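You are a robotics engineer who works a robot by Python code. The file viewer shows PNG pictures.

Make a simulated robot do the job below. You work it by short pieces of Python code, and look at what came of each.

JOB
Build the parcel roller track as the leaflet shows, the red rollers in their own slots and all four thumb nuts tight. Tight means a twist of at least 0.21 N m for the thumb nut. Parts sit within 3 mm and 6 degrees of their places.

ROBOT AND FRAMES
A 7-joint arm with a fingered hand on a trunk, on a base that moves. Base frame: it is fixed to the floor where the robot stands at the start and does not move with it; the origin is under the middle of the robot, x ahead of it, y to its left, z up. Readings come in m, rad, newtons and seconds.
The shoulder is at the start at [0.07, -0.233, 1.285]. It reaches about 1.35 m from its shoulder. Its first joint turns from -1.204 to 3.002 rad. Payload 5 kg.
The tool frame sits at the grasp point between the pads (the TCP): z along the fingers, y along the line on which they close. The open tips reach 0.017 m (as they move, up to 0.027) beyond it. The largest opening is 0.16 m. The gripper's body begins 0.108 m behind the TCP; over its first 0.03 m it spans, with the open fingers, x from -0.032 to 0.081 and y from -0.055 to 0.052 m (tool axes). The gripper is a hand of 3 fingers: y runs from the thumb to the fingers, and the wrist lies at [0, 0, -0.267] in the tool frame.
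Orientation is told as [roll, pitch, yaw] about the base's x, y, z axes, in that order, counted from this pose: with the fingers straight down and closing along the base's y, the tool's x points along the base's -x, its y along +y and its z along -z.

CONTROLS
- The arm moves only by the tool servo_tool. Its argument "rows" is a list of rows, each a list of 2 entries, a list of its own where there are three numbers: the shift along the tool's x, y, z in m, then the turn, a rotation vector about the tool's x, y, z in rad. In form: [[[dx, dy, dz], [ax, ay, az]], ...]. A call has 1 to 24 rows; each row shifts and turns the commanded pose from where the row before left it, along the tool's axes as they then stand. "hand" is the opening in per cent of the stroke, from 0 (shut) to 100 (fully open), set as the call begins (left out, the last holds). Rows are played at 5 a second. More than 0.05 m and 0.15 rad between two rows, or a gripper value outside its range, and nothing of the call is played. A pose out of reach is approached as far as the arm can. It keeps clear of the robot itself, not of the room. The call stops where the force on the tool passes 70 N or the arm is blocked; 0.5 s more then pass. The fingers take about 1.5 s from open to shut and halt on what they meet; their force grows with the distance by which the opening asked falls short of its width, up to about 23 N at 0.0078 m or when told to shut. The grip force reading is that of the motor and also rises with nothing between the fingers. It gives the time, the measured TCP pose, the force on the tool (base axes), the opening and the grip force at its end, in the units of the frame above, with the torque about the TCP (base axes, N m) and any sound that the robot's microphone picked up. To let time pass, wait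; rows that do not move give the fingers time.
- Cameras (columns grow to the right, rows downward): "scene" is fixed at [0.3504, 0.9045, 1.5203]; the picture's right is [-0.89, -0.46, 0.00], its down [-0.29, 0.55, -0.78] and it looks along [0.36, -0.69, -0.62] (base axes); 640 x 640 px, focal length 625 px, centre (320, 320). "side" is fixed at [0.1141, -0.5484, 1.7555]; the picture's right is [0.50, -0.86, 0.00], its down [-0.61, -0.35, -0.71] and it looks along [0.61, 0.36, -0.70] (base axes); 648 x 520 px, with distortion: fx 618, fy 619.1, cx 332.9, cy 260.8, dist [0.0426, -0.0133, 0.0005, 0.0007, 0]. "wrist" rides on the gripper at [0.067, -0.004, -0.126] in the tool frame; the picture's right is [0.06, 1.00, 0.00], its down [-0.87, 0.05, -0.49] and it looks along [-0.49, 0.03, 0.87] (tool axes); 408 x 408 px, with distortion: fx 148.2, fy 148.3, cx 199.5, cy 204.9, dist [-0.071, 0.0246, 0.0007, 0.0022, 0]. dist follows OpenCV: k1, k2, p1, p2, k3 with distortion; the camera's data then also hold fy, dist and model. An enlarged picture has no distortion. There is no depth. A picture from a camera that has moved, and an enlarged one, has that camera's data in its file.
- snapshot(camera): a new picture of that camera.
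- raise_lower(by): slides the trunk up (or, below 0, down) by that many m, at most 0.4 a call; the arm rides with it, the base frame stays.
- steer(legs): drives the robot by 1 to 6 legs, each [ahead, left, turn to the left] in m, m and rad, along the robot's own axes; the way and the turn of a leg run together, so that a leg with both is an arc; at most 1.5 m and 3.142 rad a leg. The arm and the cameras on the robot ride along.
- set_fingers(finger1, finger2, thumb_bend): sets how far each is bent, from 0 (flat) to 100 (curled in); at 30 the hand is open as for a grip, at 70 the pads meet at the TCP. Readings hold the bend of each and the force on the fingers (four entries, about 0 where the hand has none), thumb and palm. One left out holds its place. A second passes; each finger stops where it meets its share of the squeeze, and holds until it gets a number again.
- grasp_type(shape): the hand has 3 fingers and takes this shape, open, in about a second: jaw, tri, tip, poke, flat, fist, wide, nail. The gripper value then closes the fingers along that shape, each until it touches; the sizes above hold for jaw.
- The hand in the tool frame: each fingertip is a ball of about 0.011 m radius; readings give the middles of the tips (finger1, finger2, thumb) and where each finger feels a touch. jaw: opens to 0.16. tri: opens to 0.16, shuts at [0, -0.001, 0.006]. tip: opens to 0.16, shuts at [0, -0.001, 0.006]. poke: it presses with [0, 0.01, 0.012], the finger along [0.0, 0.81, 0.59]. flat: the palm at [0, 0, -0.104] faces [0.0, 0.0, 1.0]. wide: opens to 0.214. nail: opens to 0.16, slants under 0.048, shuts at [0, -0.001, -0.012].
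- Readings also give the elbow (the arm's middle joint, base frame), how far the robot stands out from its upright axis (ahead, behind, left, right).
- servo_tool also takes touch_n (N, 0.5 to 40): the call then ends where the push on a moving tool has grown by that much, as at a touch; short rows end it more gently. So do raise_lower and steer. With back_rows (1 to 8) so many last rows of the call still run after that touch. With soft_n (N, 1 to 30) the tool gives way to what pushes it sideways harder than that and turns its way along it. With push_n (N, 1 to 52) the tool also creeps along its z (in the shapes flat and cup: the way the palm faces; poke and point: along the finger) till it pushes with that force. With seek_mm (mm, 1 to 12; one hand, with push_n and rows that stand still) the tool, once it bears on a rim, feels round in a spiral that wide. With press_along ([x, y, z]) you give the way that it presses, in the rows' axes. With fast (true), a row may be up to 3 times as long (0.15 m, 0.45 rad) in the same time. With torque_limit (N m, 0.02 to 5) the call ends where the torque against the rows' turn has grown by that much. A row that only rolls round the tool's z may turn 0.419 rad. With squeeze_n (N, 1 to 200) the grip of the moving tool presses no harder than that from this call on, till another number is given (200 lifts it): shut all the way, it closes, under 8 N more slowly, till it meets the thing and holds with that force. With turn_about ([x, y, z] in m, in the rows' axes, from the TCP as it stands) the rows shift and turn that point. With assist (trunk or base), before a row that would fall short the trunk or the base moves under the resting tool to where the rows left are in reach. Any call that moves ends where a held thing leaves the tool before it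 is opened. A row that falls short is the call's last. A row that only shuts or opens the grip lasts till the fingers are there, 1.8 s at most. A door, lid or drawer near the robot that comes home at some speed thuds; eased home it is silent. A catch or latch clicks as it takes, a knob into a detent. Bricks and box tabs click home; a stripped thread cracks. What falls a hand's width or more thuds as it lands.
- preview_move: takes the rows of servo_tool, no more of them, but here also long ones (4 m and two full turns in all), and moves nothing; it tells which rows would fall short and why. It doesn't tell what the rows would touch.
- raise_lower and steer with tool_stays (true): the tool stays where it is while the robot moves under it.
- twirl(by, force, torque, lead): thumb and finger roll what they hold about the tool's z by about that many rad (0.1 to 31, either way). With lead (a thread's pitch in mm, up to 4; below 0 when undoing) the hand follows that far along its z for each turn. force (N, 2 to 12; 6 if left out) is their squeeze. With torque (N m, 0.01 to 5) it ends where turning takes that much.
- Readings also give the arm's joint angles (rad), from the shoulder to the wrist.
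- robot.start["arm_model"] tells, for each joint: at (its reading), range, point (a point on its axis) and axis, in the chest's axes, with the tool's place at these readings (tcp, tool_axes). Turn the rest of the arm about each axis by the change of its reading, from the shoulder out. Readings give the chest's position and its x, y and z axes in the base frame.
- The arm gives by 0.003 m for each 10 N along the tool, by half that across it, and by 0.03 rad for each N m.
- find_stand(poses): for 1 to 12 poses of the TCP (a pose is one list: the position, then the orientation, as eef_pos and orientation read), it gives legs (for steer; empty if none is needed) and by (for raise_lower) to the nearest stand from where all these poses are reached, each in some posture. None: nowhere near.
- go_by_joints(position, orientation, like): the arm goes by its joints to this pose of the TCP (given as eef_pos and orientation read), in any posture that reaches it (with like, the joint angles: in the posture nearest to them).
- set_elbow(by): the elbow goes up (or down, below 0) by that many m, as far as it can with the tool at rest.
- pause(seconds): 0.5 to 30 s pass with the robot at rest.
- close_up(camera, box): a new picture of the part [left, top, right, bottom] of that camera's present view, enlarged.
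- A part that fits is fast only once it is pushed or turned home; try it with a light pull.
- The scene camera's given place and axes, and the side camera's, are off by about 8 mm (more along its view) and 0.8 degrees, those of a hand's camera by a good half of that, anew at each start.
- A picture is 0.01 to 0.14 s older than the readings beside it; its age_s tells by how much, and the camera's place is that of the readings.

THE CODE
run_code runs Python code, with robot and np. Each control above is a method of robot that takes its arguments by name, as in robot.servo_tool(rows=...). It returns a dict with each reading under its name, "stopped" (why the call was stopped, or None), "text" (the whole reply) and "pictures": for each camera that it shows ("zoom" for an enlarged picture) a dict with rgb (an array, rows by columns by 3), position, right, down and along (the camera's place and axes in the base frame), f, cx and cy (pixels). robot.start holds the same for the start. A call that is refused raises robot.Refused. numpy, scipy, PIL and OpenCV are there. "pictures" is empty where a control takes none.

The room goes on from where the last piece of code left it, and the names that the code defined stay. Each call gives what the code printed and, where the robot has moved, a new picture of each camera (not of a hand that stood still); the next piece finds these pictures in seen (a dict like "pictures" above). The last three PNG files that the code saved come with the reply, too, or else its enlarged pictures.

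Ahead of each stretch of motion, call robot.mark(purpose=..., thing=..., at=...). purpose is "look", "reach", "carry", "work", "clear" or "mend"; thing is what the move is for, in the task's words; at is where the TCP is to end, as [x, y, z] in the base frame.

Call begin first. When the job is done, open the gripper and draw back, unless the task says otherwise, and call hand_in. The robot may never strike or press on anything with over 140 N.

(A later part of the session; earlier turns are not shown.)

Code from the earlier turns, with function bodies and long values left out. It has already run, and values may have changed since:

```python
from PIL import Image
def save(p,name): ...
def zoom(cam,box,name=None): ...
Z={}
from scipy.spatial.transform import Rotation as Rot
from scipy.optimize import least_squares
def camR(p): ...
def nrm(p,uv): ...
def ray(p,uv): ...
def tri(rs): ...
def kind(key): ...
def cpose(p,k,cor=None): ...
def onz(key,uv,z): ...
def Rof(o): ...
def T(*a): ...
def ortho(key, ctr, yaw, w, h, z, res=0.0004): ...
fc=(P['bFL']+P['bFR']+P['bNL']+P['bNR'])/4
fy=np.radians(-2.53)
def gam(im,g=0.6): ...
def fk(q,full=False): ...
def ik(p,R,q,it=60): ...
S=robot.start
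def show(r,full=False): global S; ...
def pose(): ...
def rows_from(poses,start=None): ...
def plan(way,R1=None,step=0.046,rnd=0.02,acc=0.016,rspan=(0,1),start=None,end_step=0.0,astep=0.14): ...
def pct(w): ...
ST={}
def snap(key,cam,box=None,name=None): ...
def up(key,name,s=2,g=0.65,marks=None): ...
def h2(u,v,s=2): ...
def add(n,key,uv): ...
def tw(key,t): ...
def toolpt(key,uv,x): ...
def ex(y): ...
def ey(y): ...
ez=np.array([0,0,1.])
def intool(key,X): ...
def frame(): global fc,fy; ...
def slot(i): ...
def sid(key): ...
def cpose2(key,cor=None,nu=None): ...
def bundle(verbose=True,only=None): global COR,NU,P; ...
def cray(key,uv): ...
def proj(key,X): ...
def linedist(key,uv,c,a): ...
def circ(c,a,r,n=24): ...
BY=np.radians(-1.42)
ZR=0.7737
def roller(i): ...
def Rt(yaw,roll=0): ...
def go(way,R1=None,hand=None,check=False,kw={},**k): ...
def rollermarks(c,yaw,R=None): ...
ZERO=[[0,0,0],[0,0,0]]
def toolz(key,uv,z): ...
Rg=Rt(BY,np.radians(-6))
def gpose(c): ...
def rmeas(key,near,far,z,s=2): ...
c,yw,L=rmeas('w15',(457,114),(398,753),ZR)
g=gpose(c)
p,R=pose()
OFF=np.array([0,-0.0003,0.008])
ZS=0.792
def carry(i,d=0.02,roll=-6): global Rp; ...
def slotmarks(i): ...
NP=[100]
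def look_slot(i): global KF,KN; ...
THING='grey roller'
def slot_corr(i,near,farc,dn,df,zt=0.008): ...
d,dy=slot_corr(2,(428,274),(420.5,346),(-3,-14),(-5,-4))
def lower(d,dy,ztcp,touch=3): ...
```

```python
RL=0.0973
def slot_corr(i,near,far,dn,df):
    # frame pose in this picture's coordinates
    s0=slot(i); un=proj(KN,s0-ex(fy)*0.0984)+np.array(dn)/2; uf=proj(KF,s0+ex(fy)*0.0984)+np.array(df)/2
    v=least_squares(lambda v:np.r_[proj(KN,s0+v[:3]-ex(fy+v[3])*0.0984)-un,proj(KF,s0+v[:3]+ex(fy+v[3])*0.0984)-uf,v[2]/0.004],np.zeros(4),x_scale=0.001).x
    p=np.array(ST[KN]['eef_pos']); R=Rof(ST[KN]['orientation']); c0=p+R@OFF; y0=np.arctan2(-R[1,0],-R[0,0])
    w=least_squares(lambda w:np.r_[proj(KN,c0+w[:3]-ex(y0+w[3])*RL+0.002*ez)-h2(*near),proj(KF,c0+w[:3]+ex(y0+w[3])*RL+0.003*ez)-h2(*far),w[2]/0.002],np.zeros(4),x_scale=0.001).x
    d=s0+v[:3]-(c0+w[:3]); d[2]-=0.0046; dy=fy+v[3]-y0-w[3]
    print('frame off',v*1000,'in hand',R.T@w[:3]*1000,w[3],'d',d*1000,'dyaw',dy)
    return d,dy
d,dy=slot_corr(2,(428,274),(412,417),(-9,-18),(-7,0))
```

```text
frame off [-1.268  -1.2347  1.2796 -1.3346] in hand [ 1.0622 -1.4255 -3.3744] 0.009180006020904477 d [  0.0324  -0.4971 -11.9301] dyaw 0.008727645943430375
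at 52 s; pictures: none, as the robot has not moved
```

```python
def shift(dw,dyaw=0,n=1,**kw):
    p,R=pose(); rv=R.T@np.array([0,0,dyaw])
    return show(robot.servo_tool(rows=[[(R.T@np.array(dw,float)/n).tolist(),(rv/n).tolist()]]*n,**kw))
shift([0.0006,-0.0003,0.0015],0.006)
show(robot.servo_tool(rows=[ZERO],hand=pct(0.031)))
look_slot(2)
Image.fromarray(gam(np.hstack([Z[KN]['rgb'],Z[KF]['rgb']]))).save('a.png'); import os; os.remove('b.png')
```

```text
t 52.6 pos [0.9963, -0.2192, 0.812] ori [-0.107, 0.004, -0.052] F [0.2, 0.0, -1.9] T [0.0, 0.0, -0.03] w 0.0245 gf 12.2 ff [5.6, 5.3, 0.1, 0.0, 10.8, 0.0] stop None
    touch: [[0.0143, 0.0147, 0.0054], [-0.0151, 0.0152, 0.0062], [0.0001, -0.015, 0.0047]] | joints allow a turn about the tool's z of: [1.92, -4.014]
t 53.5 pos [0.9964, -0.2192, 0.8118] ori [-0.107, 0.003, -0.051] F [-1.0, 0.2, 0.0] T [0.0, 0.01, -0.04] w 0.0302 gf 0.1 ff [0.1, 0.1, 0.0, 0.0, 0.1, 0.0] stop None
    mean force: [0.09, 0.33, -0.76] | joints allow a turn about the tool's z of: [1.92, -4.014]
at 54 s; pictures: scene, wrist, side, a.png
```

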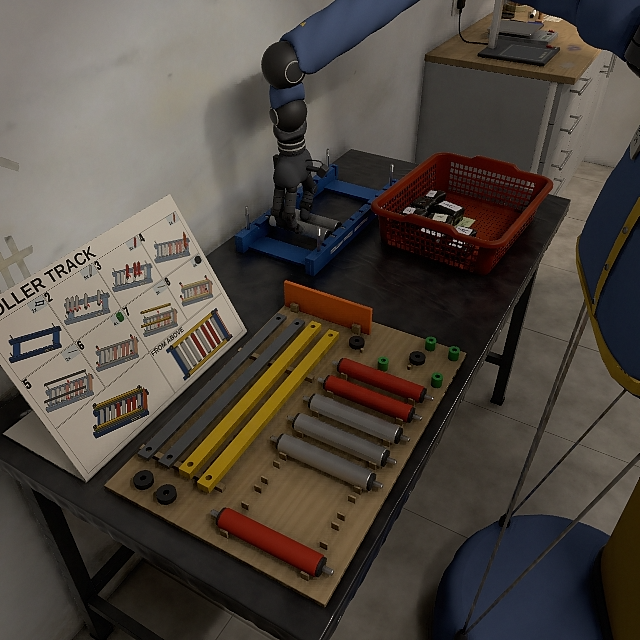

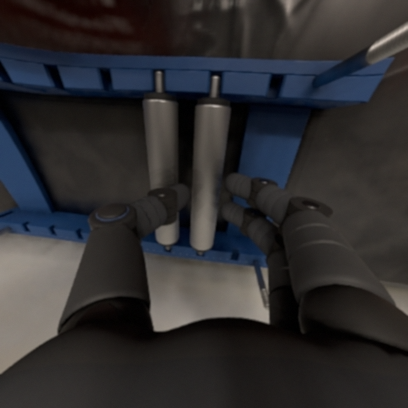

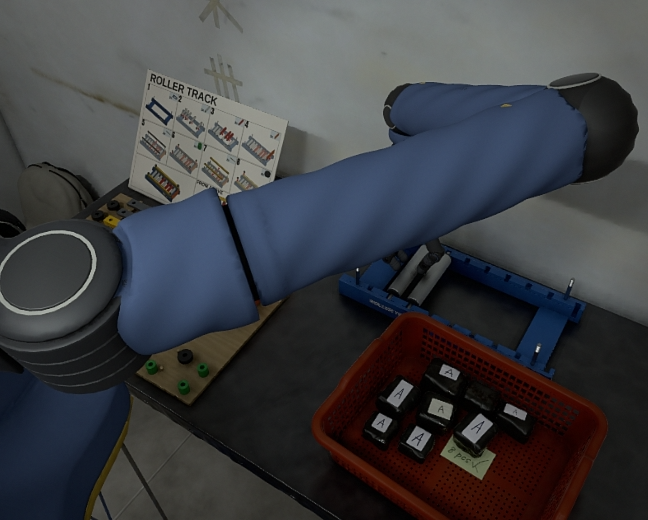

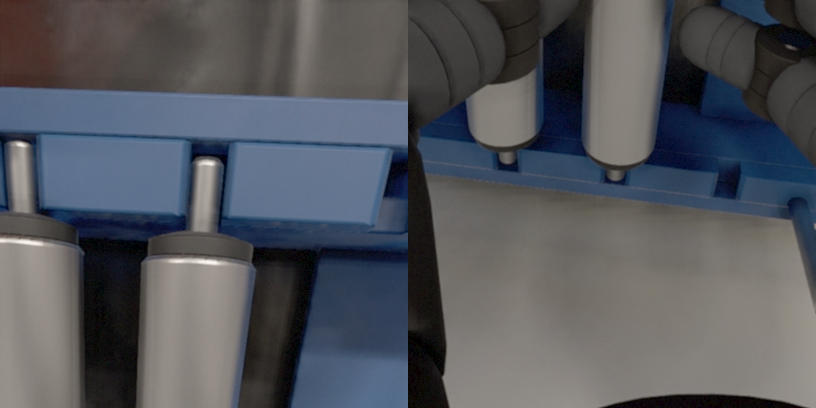

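```python
def fetch(i,roll=-6,hand=0.032):
    global Rg,KR
    Rg=Rt(BY,np.radians(roll)); c=roller(i); g=gpose(c); p=pose()[0]
    robot.mark(purpose='reach',thing=THING,at=g.tolist())
    ent=fc+ey(fy)*0.25; m=g+(ent-g)*0.12
    way=[[p[0],p[1],0.87],[ent[0],ent[1],0.875],[m[0],m[1],0.86],[g[0],g[1],0.845],g+0.02*ez]
    go(way,Rg,step=0.068,acc=0.015,rnd=0.016,rspan=(0.1,0.8),hand=pct(hand)); print('aim',way[-1])
    NP[0]+=1; KR='wr%d'%NP[0]
    snap(KR,'wrist',[105,60,305,260]); up(KR,'a.png',2,marks=rollermarks(c,BY))
fetch(4,hand=0.034)
```

```text
t 57.8 pos [0.6269, 0.3695, 0.8024] ori [-0.107, -0.003, -0.028] F [0.0, 0.1, 0.4] T [-0.01, 0.01, -0.02] w 0.0333 gf 0.0 ff [0.1, 0.1, 0.0, 0.0, 0.0, 0.0] stop None
    joints allow a turn about the tool's z of: [0.698, -4.712]
aim [0.6258 0.3661 0.8005]
at 58 s; pictures: scene, wrist, side, a.png
```

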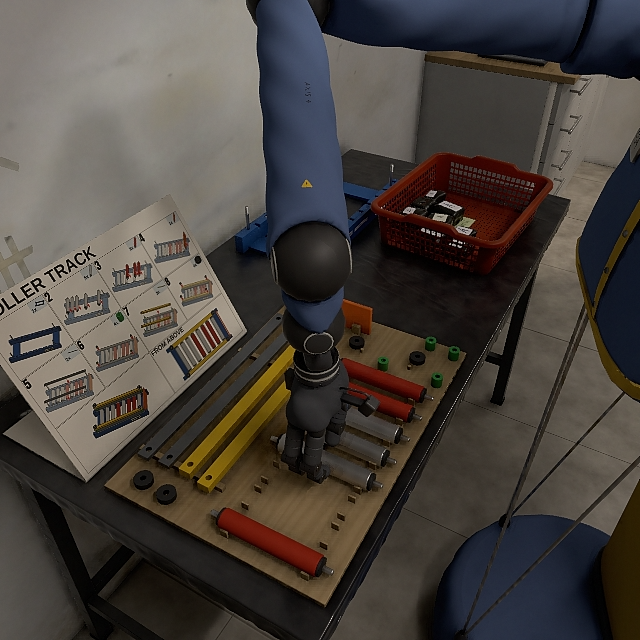

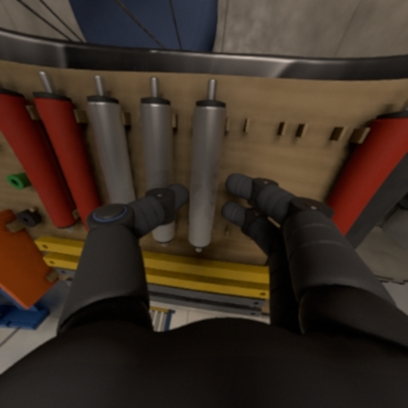

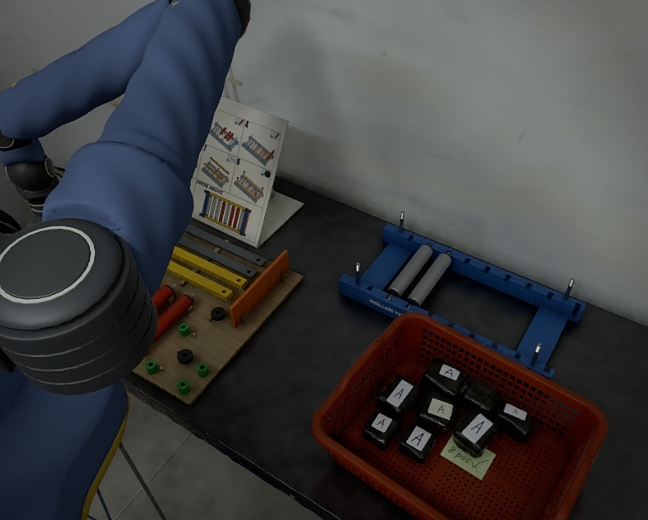

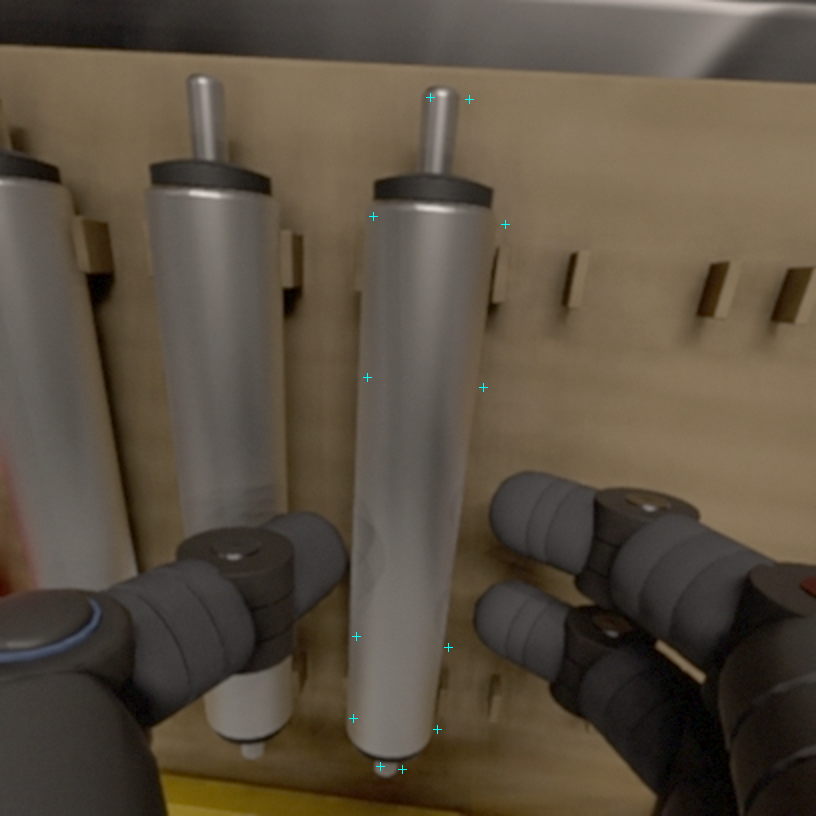

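```python
def pick(near,far,w=0.034,z=0.7802):
    n=onz(KR,h2(*near),ZR+0.002); f=onz(KR,h2(*far),ZR+0.003); yw=np.arctan2(*(f-n)[[1,0]]); c=n+ex(yw)*RL; c[2]=ZR
    print('c',c,np.degrees(yw),np.linalg.norm((f-n)[:2]))
    g=c-0.0258*ey(BY)-Rg@np.array([0,-(w+0.0215)/2-0.0007,0.0047]); g[2]=z
    go([g+0.012*ez,g],Rg,step=0.007,acc=0.0035,rnd=0.002)
    r=show(robot.servo_tool(rows=[ZERO],hand=0,squeeze_n=12))
    ff=r['finger forces']; ok=ff[4]>8 and ff[0]+ff[1]>8
    print('grip ok',ok); return ok
def carry(i,d=0.016,roll=-6):
    global Rp
    Rp=Rt(fy-0.014,np.radians(roll)); s=slot(i).copy(); s[2]=ZS+d; e=s-Rp@OFF+0.001*ex(fy); p=pose()[0]
    robot.mark(purpose='carry',thing=THING,at=(e-(d-0.008)*ez).tolist())
    ent=fc+ey(fy)*0.27; m=p+(ent-p)*0.2
    way=[[p[0],p[1],0.845],[m[0],m[1],0.885],[ent[0]-0.01,ent[1],0.897],[e[0],e[1],0.897],e]
    go(way,Rp,step=0.068,acc=0.014,rnd=0.015,rspan=(0.1,0.8),check=True); print('aim',e,S['joint angles'])
if pick((440,86),(386,777)): carry(1); look_slot(1)
```

```text
c [0.6251 0.3625 0.7737] -1.225346814419805 0.19634901372436625
t 59.3 pos [0.6263, 0.3649, 0.7804] ori [-0.104, -0.001, -0.026] F [0.1, 4.9, 7.8] T [0.03, -0.01, 0.0] w 0.0331 gf 0.1 ff [2.2, 3.5, 0.0, 0.0, 4.6, 0.0] stop None
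    touch: [[0.016, 0.0248, 0.0178], [-0.0154, 0.0246, 0.0175], [0.0004, -0.0403, 0.0045]] | joints allow a turn about the tool's z of: [0.698, -5.411]
t 60.3 pos [0.6258, 0.3653, 0.778] ori [-0.099, 0.0, -0.022] F [0.5, 2.0, 6.4] T [0.2, 0.04, -0.01] w 0.0272 gf 11.7 ff [8.3, 7.3, 0.0, 0.0, 9.1, 0.2] stop None
    mean force: [0.02, 3.02, 7.42] | touch: [[0.0147, 0.0199, 0.0106], [-0.0148, 0.0176, 0.0098], [0.0004, -0.0141, 0.006]] | joints allow a turn about the tool's z of: [0.698, -5.411]
grip ok True
t 64.5 pos [0.9963, -0.1739, 0.8168] ori [-0.111, -0.003, -0.062] F [-0.3, 0.2, -2.1] T [0.04, -0.03, 0.0] w 0.027 gf 12.2 ff [4.6, 4.6, 0.1, 0.0, 8.8, 0.0] stop None
    touch: [[0.0155, 0.0158, 0.0049], [-0.0151, 0.015, 0.0046], [0.0001, -0.0137, 0.0057]] | joints allow a turn about the tool's z of: [1.92, -4.189]
aim [ 0.9969 -0.1731  0.8159] [1.813, 0.922, -2.238, 1.765, -1.183, 0.003, 1.171]
at 65 s; pictures: scene, wrist, side, a.png, b.png
```

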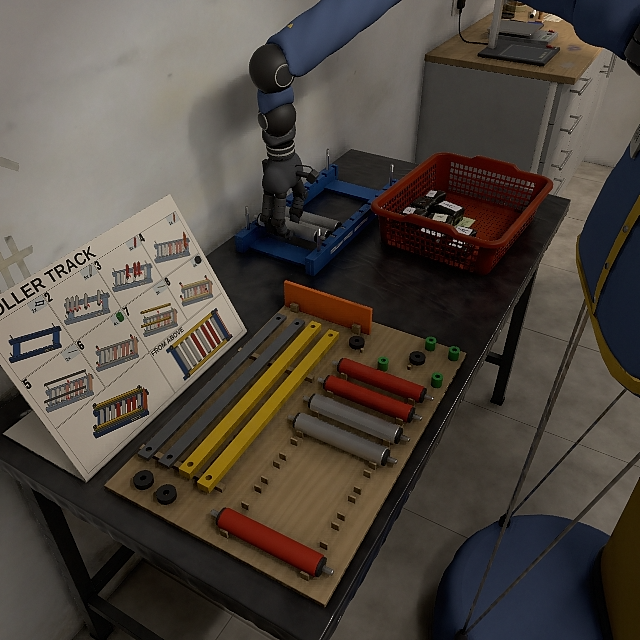

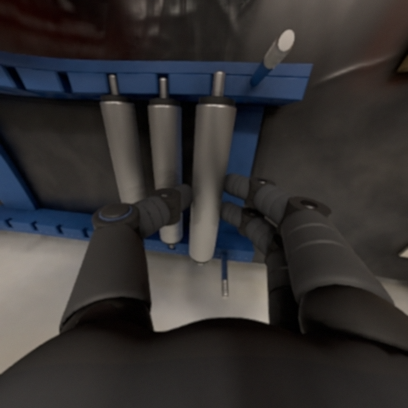

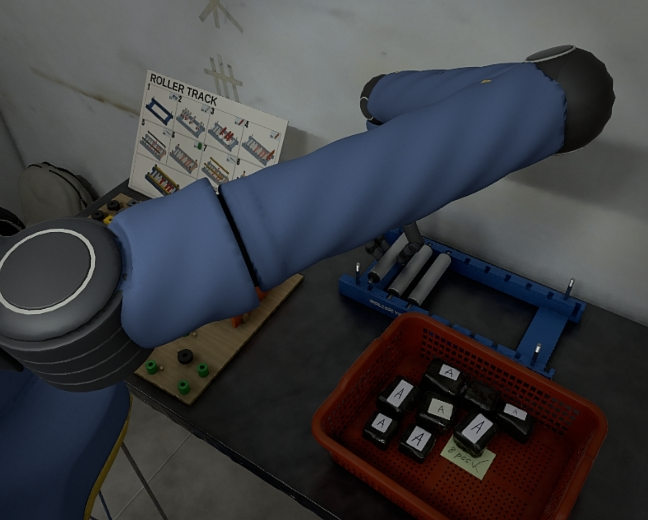

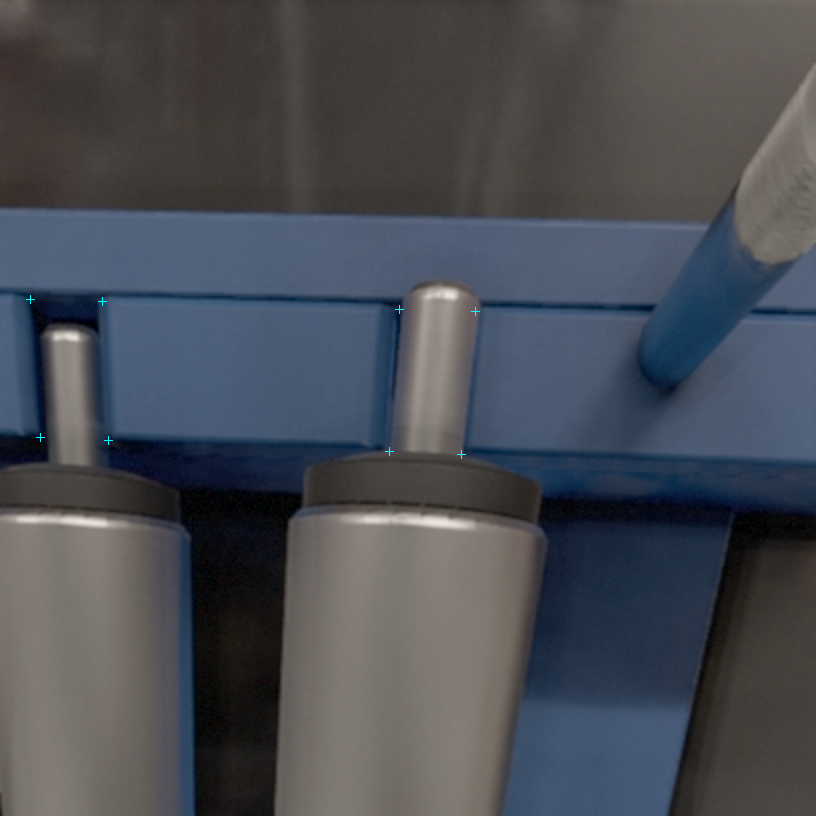

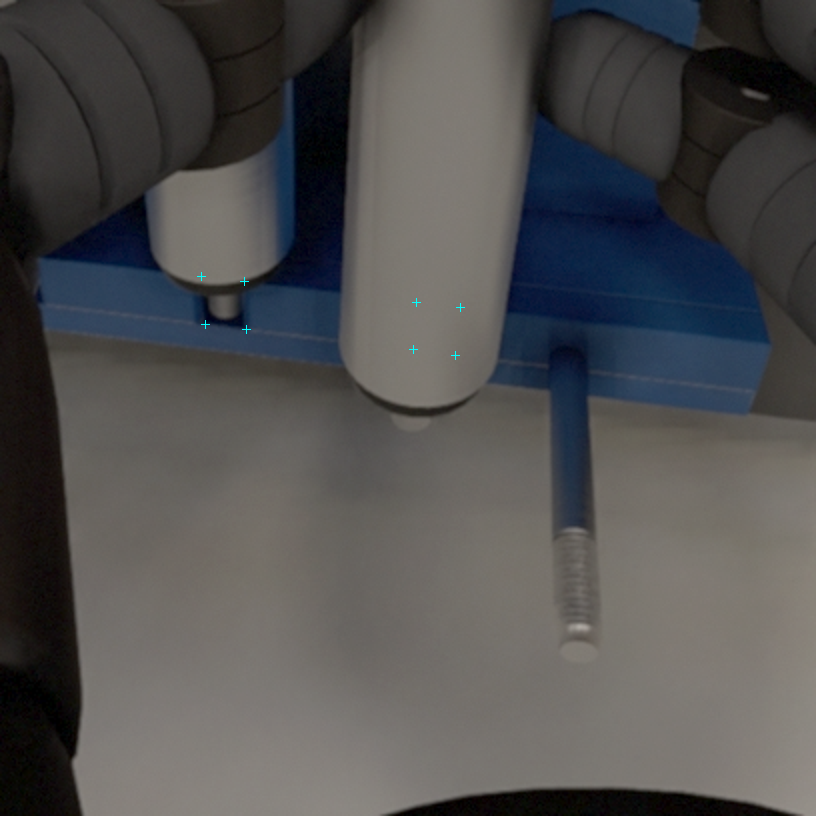

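```python
d,dy=slot_corr(1,(445,282),(411,431),(0,-7),(-3,-2))
def place(d,dy,drop,w=0.031):
    p,R=pose(); R2=Rot.from_euler('z',dy).as_matrix()@R
    e=p+d+drop*ez; m=e.copy(); m[2]=p[2]-0.35*(p[2]-e[2]); print('tcp to',e)
    r=go([m,e],R2,step=0.005,acc=0.003,rnd=0.001,rspan=(0,0.45),kw=dict(touch_n=4))
    if r['stopped'] and drop>0.005: return False
    show(robot.servo_tool(rows=[ZERO],hand=pct(w)))
    NP[0]+=1; a='wa%d'%NP[0]; b='wb%d'%NP[0]
    snap(a,'wrist',[155,30,275,150]); snap(b,'wrist',[140,200,260,320])
    Image.fromarray(gam(np.hstack([Z[a]['rgb'],Z[b]['rgb']]))).save('c.png'); return True
place(d,dy,0.0145)
```

```text
frame off [-0.6241 -0.3474  0.1125 -3.0794] in hand [-0.8831 -0.4631 -5.0008] 0.0014358275143870637 d [ -1.923    0.5002 -21.8185] dyaw 0.01572699830915136
tcp to [ 0.9944 -0.1734  0.8095]
t 65.5 pos [0.9954, -0.1754, 0.8094] ori [-0.112, 0.002, -0.043] F [0.9, 1.1, -1.4] T [-0.04, 0.01, 0.02] w 0.027 gf 12.3 ff [4.6, 4.6, 0.1, 0.1, 8.8, 0.0] stop None
    touch: [[0.0151, 0.016, 0.0052], [-0.0144, 0.0153, 0.005], [-0.0001, -0.0138, 0.0054]] | joints allow a turn about the tool's z of: [1.92, -4.189]
t 66.4 pos [0.9952, -0.1755, 0.8092] ori [-0.112, 0.002, -0.043] F [-0.2, -0.3, 0.8] T [0.0, -0.01, 0.01] w 0.0313 gf 0.1 ff [0.0, 0.1, 0.1, 0.0, 0.2, 0.0] stop None
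    mean force: [0.13, 0.07, -1.08] | joints allow a turn about the tool's z of: [1.92, -4.189]
at 66 s; pictures: scene, wrist, side, c.png
```

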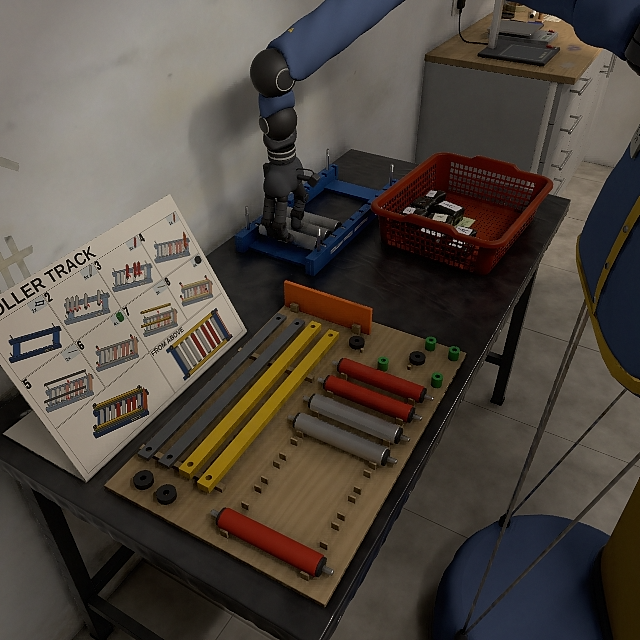

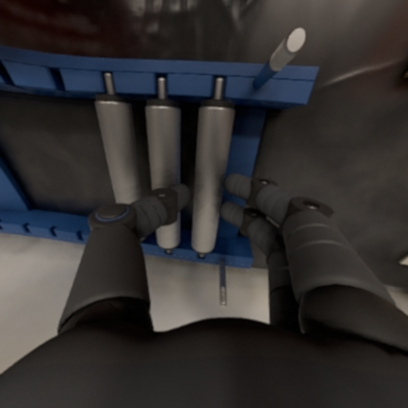

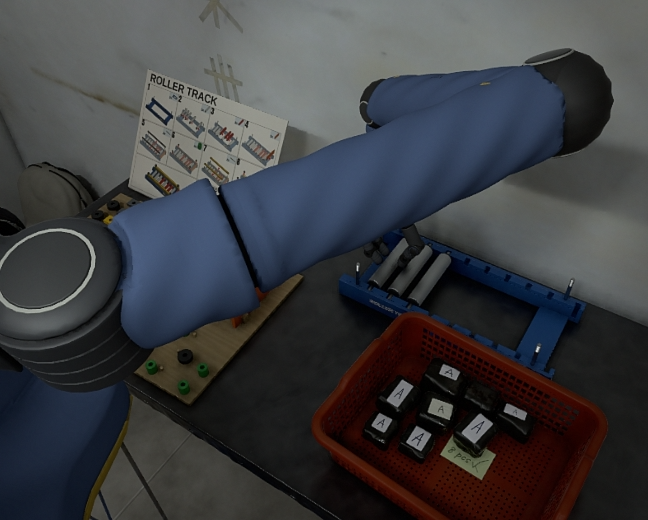

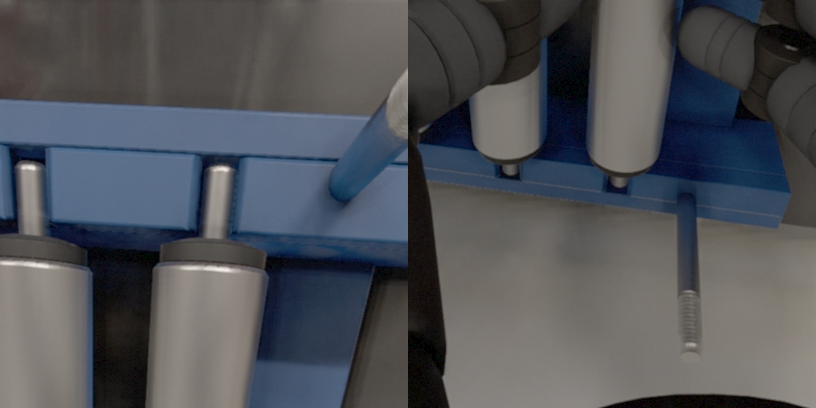

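```python
fetch(5,hand=0.034)
```

```text
t 70.5 pos [0.625, 0.3136, 0.7996] ori [-0.105, 0.001, -0.026] F [-0.7, -1.0, 0.4] T [0.0, 0.01, 0.02] w 0.0358 gf 0.1 ff [0.0, 0.1, 0.1, 0.0, 0.1, 0.1] stop None
    joints allow a turn about the tool's z of: [0.698, -5.411]
aim [0.6247 0.3141 0.8005]
at 71 s; pictures: scene, wrist, side, a.png
```

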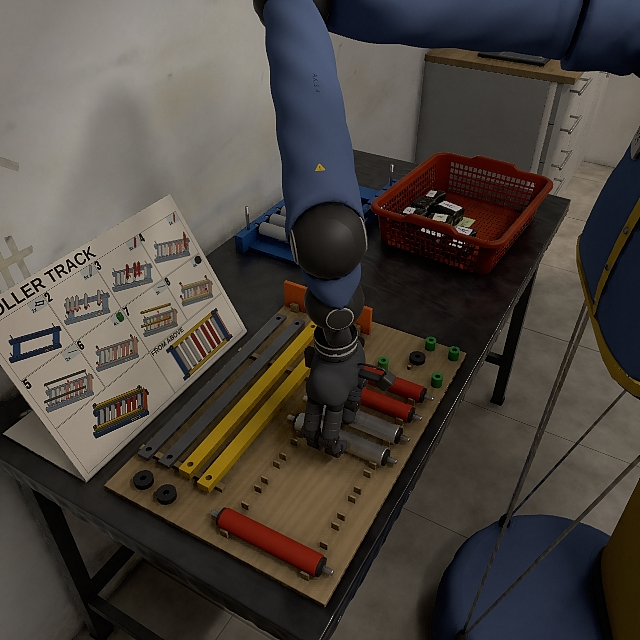

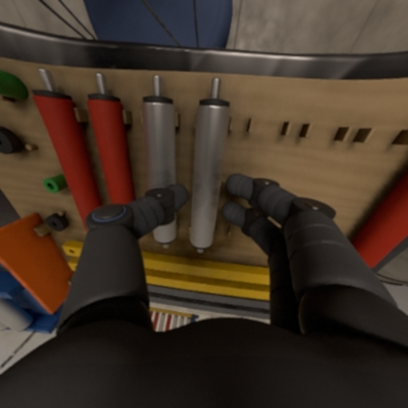

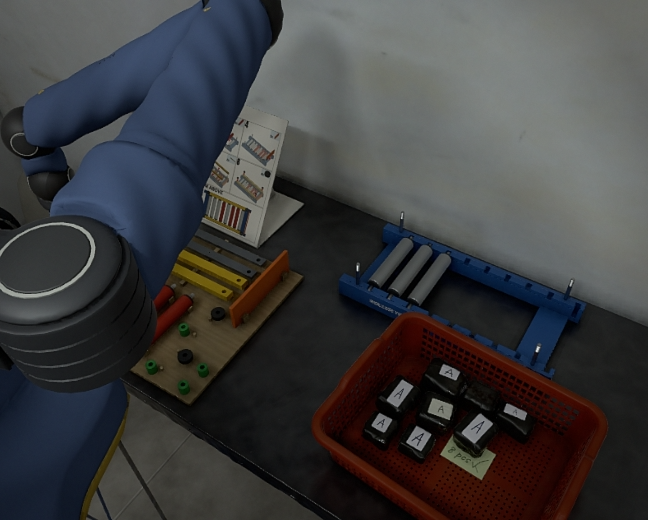

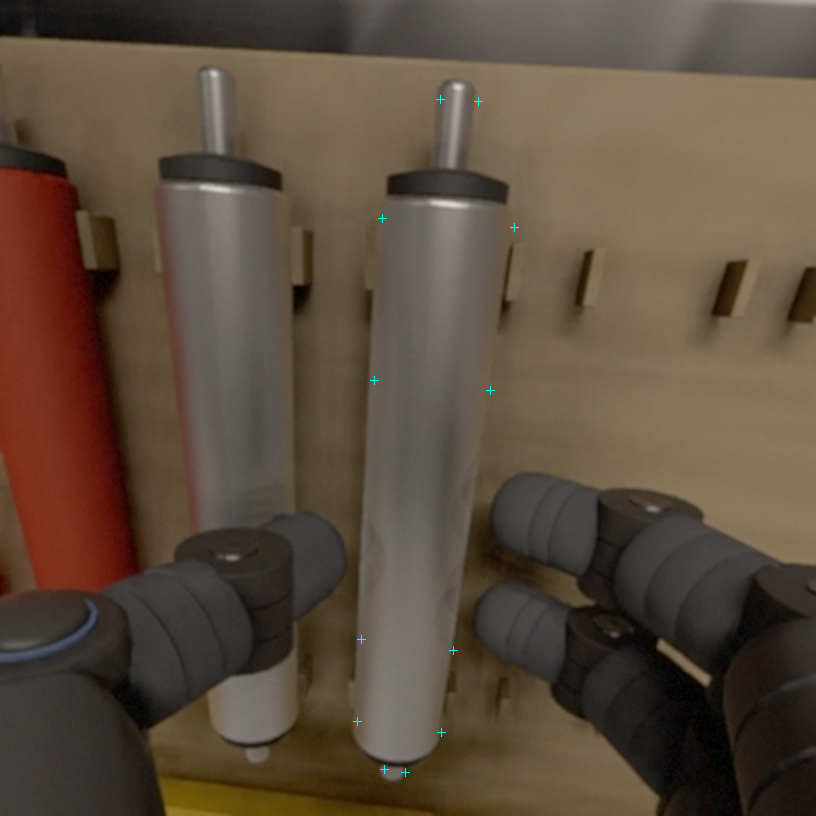

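```python
if pick((457,80),(393,780),z=0.7806): carry(8); look_slot(8)
```

```text
c [0.6228 0.3118 0.7737] -1.255546076025394 0.19742630521259835
t 72.1 pos [0.6236, 0.3165, 0.7807] ori [-0.104, 0.001, -0.029] F [-0.6, -0.4, 0.5] T [0.03, 0.02, -0.01] w 0.0358 gf 0.1 ff [0.0, 0.0, 0.0, 0.0, 0.1, 0.0] stop None
    joints allow a turn about the tool's z of: [0.698, -5.411]
t 73.2 pos [0.6226, 0.317, 0.78] ori [-0.104, 0.002, -0.028] F [0.7, 0.2, -0.4] T [0.0, 0.02, 0.03] w 0.0272 gf 11.5 ff [1.3, 1.4, 0.1, 0.1, 2.9, 0.1] stop None
    mean force: [-0.02, -0.37, 0.22] | touch: [[0.0158, 0.0122, 0.0058], [-0.0152, 0.0122, 0.006], [0.0003, -0.0181, 0.0051]] | joints allow a turn about the tool's z of: [0.698, -5.411]
grip ok False
at 73 s; pictures: scene, wrist, side
```

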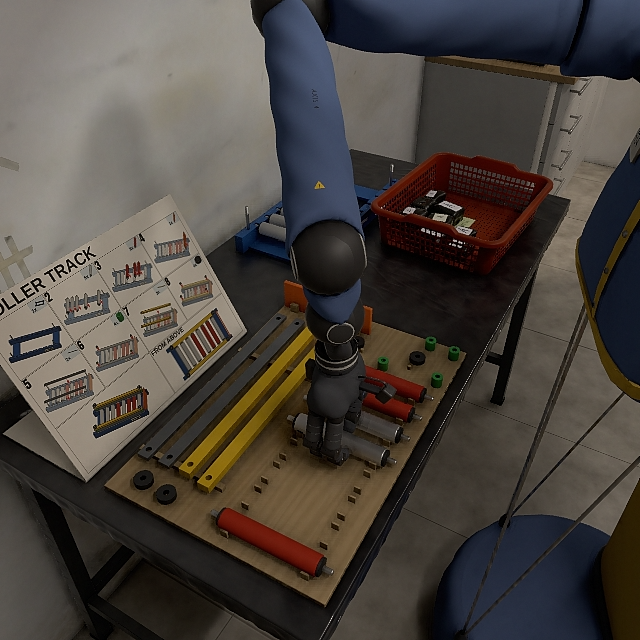

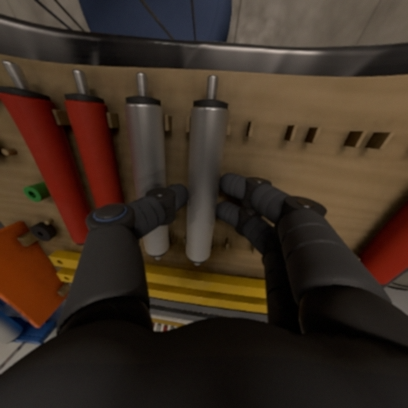

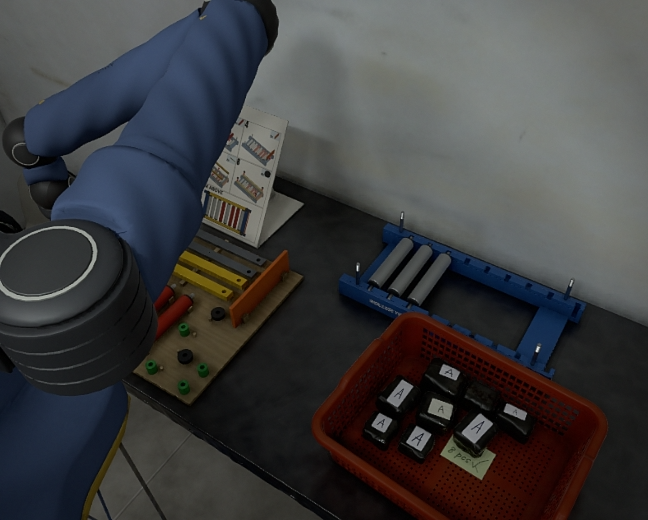

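```python
show(robot.servo_tool(rows=[ZERO,ZERO],hand=0,squeeze_n=12)); print(S['fingertips'],S['bend'])
```

```text
t 73.8 pos [0.6226, 0.3165, 0.7798] ori [-0.106, 0.002, -0.028] F [-0.2, 0.3, 0.0] T [-0.01, -0.01, -0.02] w 0.0266 gf 12.0 ff [4.9, 4.8, 0.0, 0.1, 10.7, 0.1] stop None
    mean force: [0.16, -1.05, -0.21] | touch: [[0.0152, 0.0122, 0.0056], [-0.0147, 0.0115, 0.0065], [-0.0003, -0.0172, 0.0064]] | joints allow a turn about the tool's z of: [0.698, -5.411]
[[0.0147, 0.0207, 0.0062], [-0.015, 0.0219, 0.006], [0.0004, -0.0271, 0.0041]] [65.0, 65.0, 62.0]
at 74 s; pictures: scene, wrist, side
```

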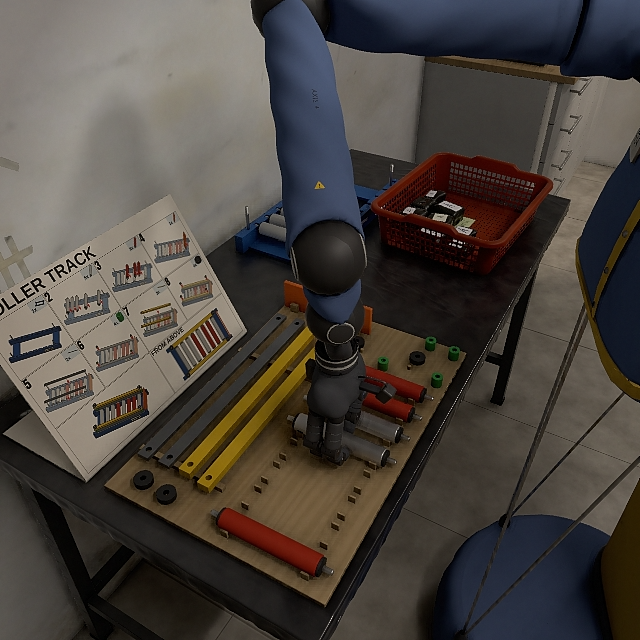

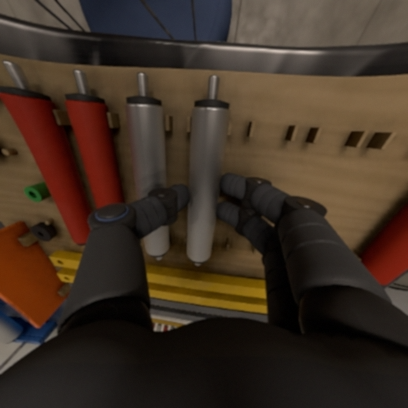

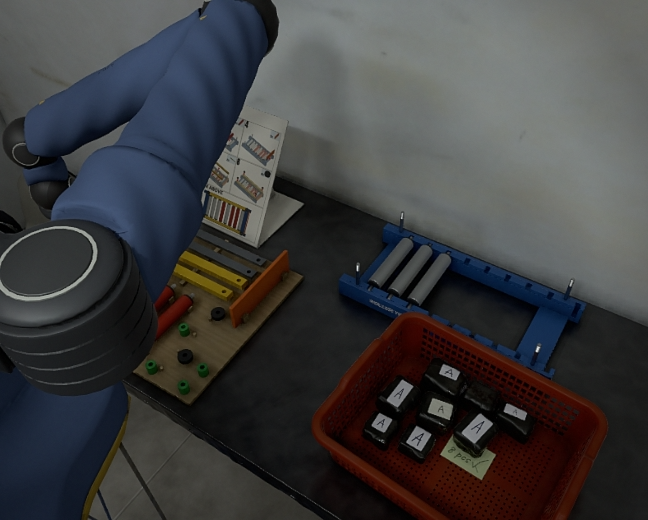

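```python
def set_off():
    global OFF
    t=S['fingertips']; OFF=np.array([0,((t[0][1]+t[1][1])/2+t[2][1])/2,0.0065]); print('OFF',OFF)
def pick(near,far,w=0.034,z=0.7805):
    n=onz(KR,h2(*near),ZR+0.002); f=onz(KR,h2(*far),ZR+0.003); yw=np.arctan2(*(f-n)[[1,0]]); c=n+ex(yw)*RL; c[2]=ZR
    print('c',c,np.degrees(yw),np.linalg.norm((f-n)[:2]))
    g=c-0.026*ey(BY)-Rg@np.array([0,-(w+0.0215)/2-0.0007,0.0047]); g[2]=z
    go([g+0.012*ez,g],Rg,step=0.007,acc=0.0035,rnd=0.002)
    r=show(robot.servo_tool(rows=[ZERO,ZERO],hand=0,squeeze_n=12))
    if r['finger forces'][4]<8: r=show(robot.servo_tool(rows=[ZERO,ZERO]))
    ff=r['finger forces']; ok=ff[4]>8 and ff[0]+ff[1]>8
    print('grip ok',ok); set_off(); return ok
set_off(); carry(8); look_slot(8)
```

```text
OFF [ 0.     -0.0029  0.0065]
t 78.9 pos [0.9875, -0.4912, 0.8159] ori [-0.1, -0.004, -0.048] F [-0.6, -0.9, -1.4] T [-0.01, -0.02, 0.0] w 0.026 gf 12.2 ff [4.7, 5.4, 0.0, 0.0, 9.8, 0.1] stop None
    touch: [[0.0152, 0.0119, 0.0058], [-0.0152, 0.0124, 0.0055], [-0.0002, -0.018, 0.006]] | joints allow a turn about the tool's z of: [2.443, -3.491]
aim [ 0.9836 -0.492   0.8142] [1.874, 1.346, -2.251, 1.592, -1.236, -0.035, 0.59]
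at 79 s; pictures: scene, wrist, side, a.png, b.png
```

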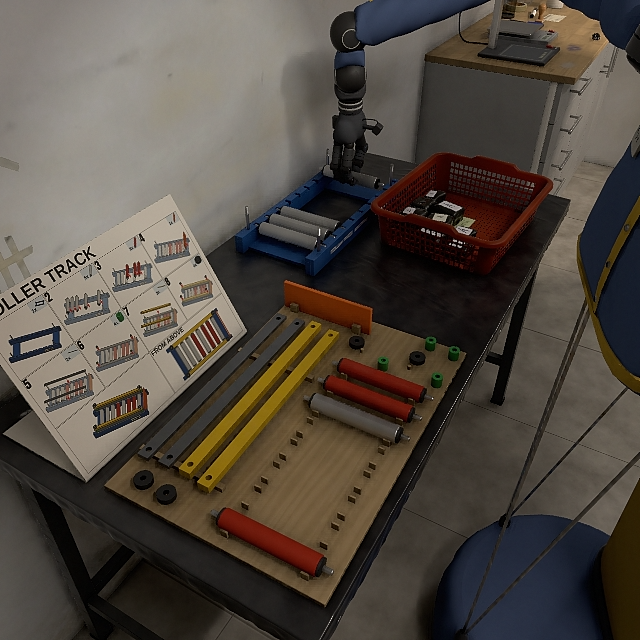

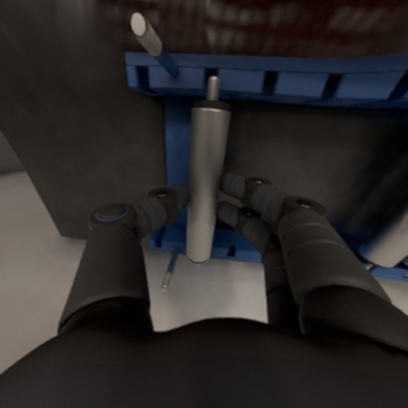

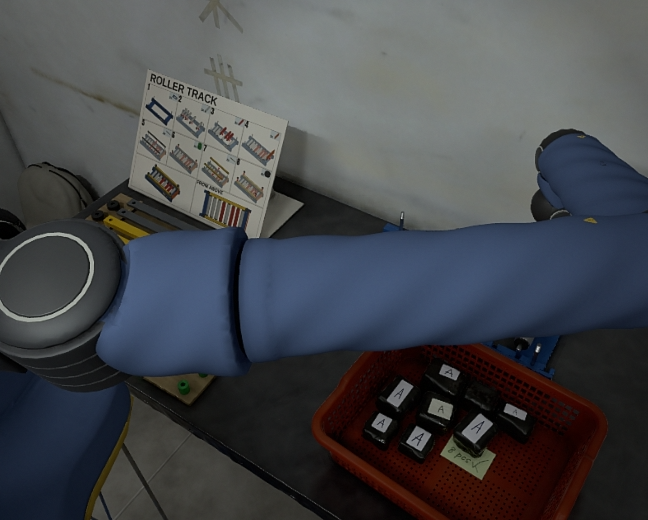

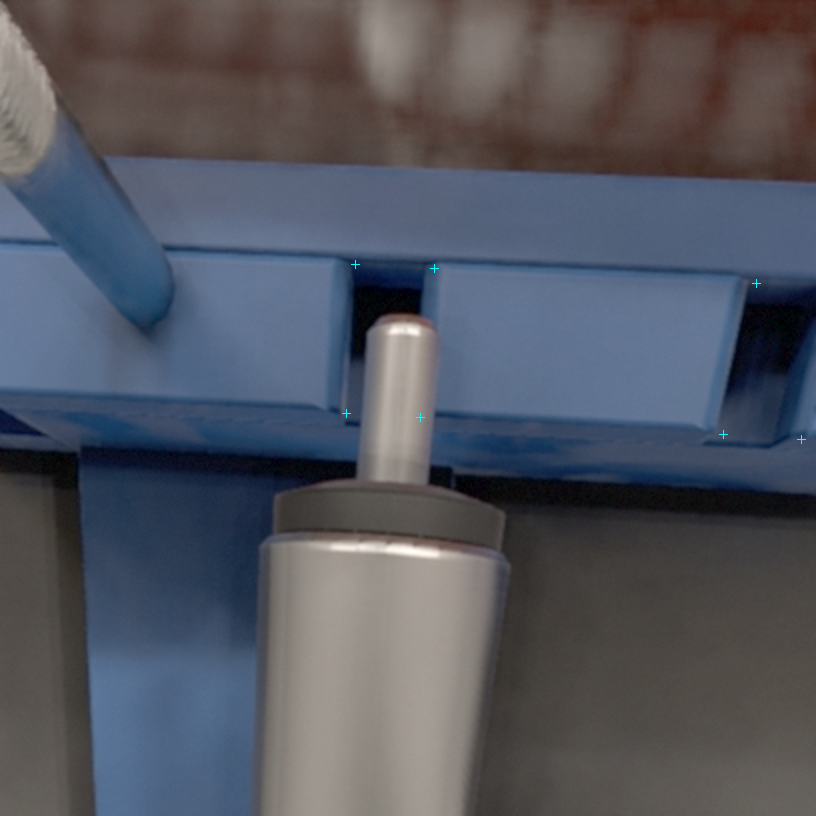

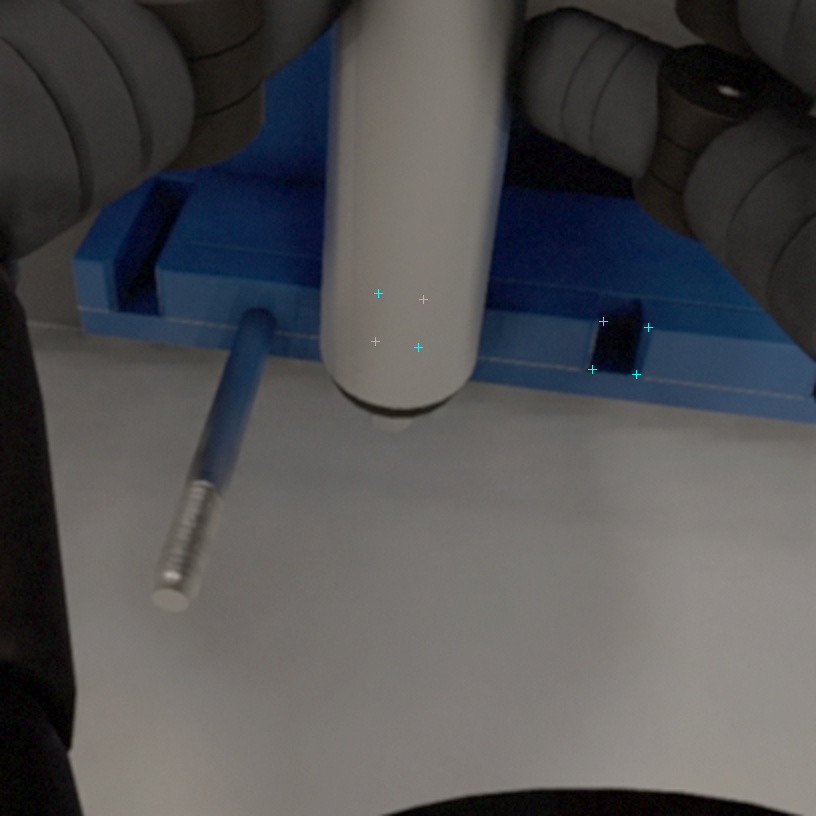

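```python
d,dy=slot_corr(8,(402,313),(391,432),(-6.5,-6),(-1,0))
place(d,dy,0.002,w=0.034)
```

```text
frame off [-0.4099 -0.4718  0.3899  3.0354] in hand [-1.9552  0.5214 -1.3323] 0.0016438241546438603 d [ -7.3471  -1.8429 -18.6381] dyaw 0.007633774980489715
tcp to [ 0.9802 -0.493   0.7993]
t 80.3 pos [0.9796, -0.4925, 0.7983] ori [-0.1, -0.003, -0.041] F [0.3, 0.5, -3.1] T [-0.04, 0.04, -0.02] w 0.026 gf 12.3 ff [4.7, 5.5, 0.0, 0.1, 9.8, 0.1] stop None
    touch: [[0.0137, 0.0121, 0.0056], [-0.0151, 0.0126, 0.0054], [0.0, -0.0178, 0.0061]] | joints allow a turn about the tool's z of: [2.443, -3.491]
t 81.5 pos [0.9796, -0.492, 0.797] ori [-0.1, -0.005, -0.041] F [-0.3, 0.4, 0.1] T [-0.01, 0.01, -0.01] w 0.0326 gf 0.0 ff [0.0, 0.0, 0.0, 0.1, 0.1, 0.0] stop None
    mean force: [-0.06, 0.13, -0.75] | joints allow a turn about the tool's z of: [2.443, -3.491]
at 82 s; pictures: scene, wrist, side, c.png
```

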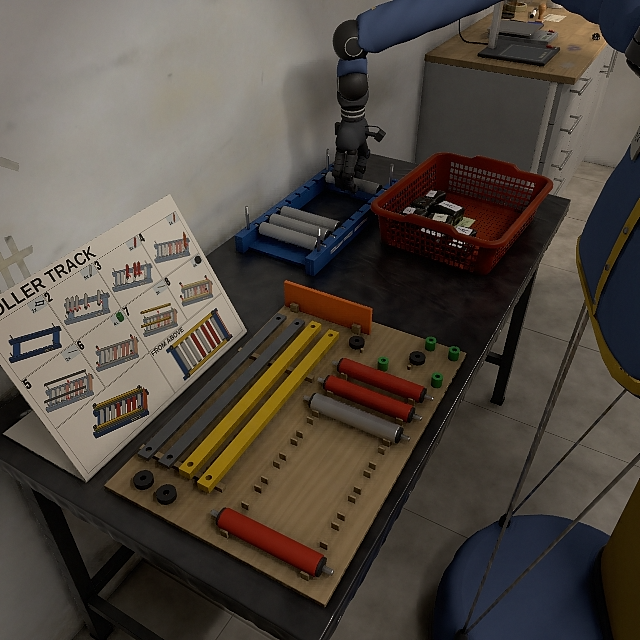

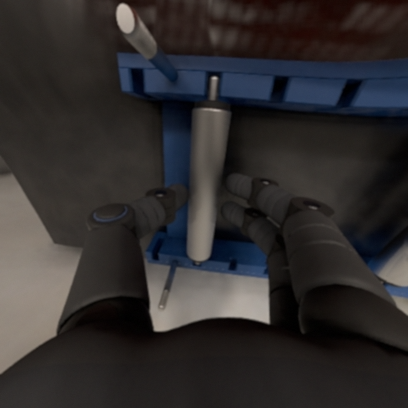

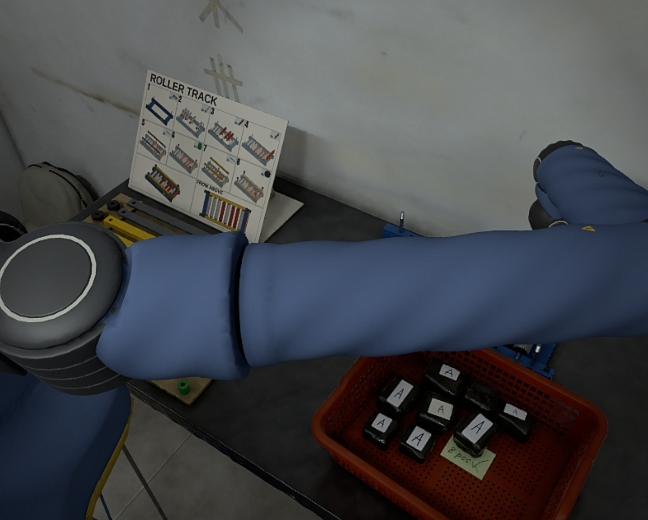

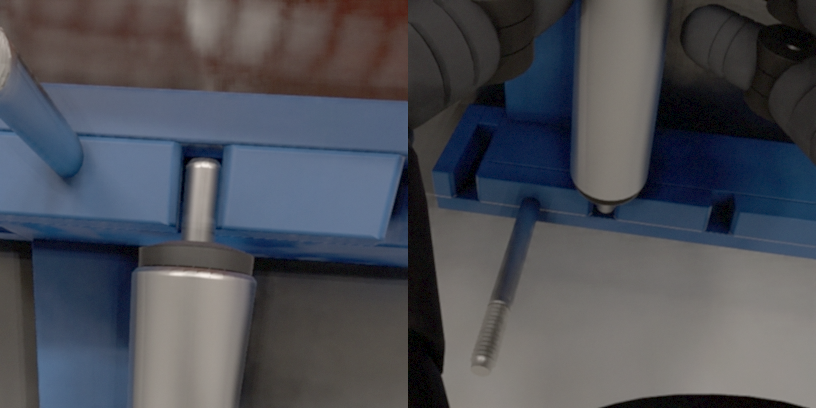

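```python
def fetch(i,roll=-6,hand=None,side=0.0,c=None):
    global Rg,KR
    Rg=Rt(BY,np.radians(roll)); c=roller(i) if c is None else c; g=gpose(c); p=pose()[0]
    robot.mark(purpose='reach',thing=THING,at=g.tolist())
    ent=fc+ey(fy)*0.25; m=g+(ent-g)*0.12
    way=[[p[0],p[1]+side,p[2]+0.008],[p[0],p[1]+side,0.87],[ent[0],ent[1],0.875],[m[0],m[1],0.86],[g[0],g[1],0.845],g+0.02*ez]
    go(way,Rg,step=0.068,acc=0.015,rnd=0.016,rspan=(0.1,0.8),hand=None if hand is None else pct(hand)); print('aim',way[-1])
    NP[0]+=1; KR='wr%d'%NP[0]
    snap(KR,'wrist',[105,60,305,260]); up(KR,'a.png',2,marks=rollermarks(c,BY))
fetch(6,side=-0.003)
```

```text
t 86.3 pos [0.6244, 0.2602, 0.8006] ori [-0.106, -0.001, -0.024] F [-0.4, -0.8, 0.6] T [0.01, 0.01, -0.05] w 0.0329 gf 0.0 ff [0.1, 0.1, 0.0, 0.0, 0.1, 0.0] stop None
    joints allow a turn about the tool's z of: [0.698, -5.411]
aim [0.6234 0.2626 0.8005]
at 86 s; pictures: scene, wrist, side, a.png
```

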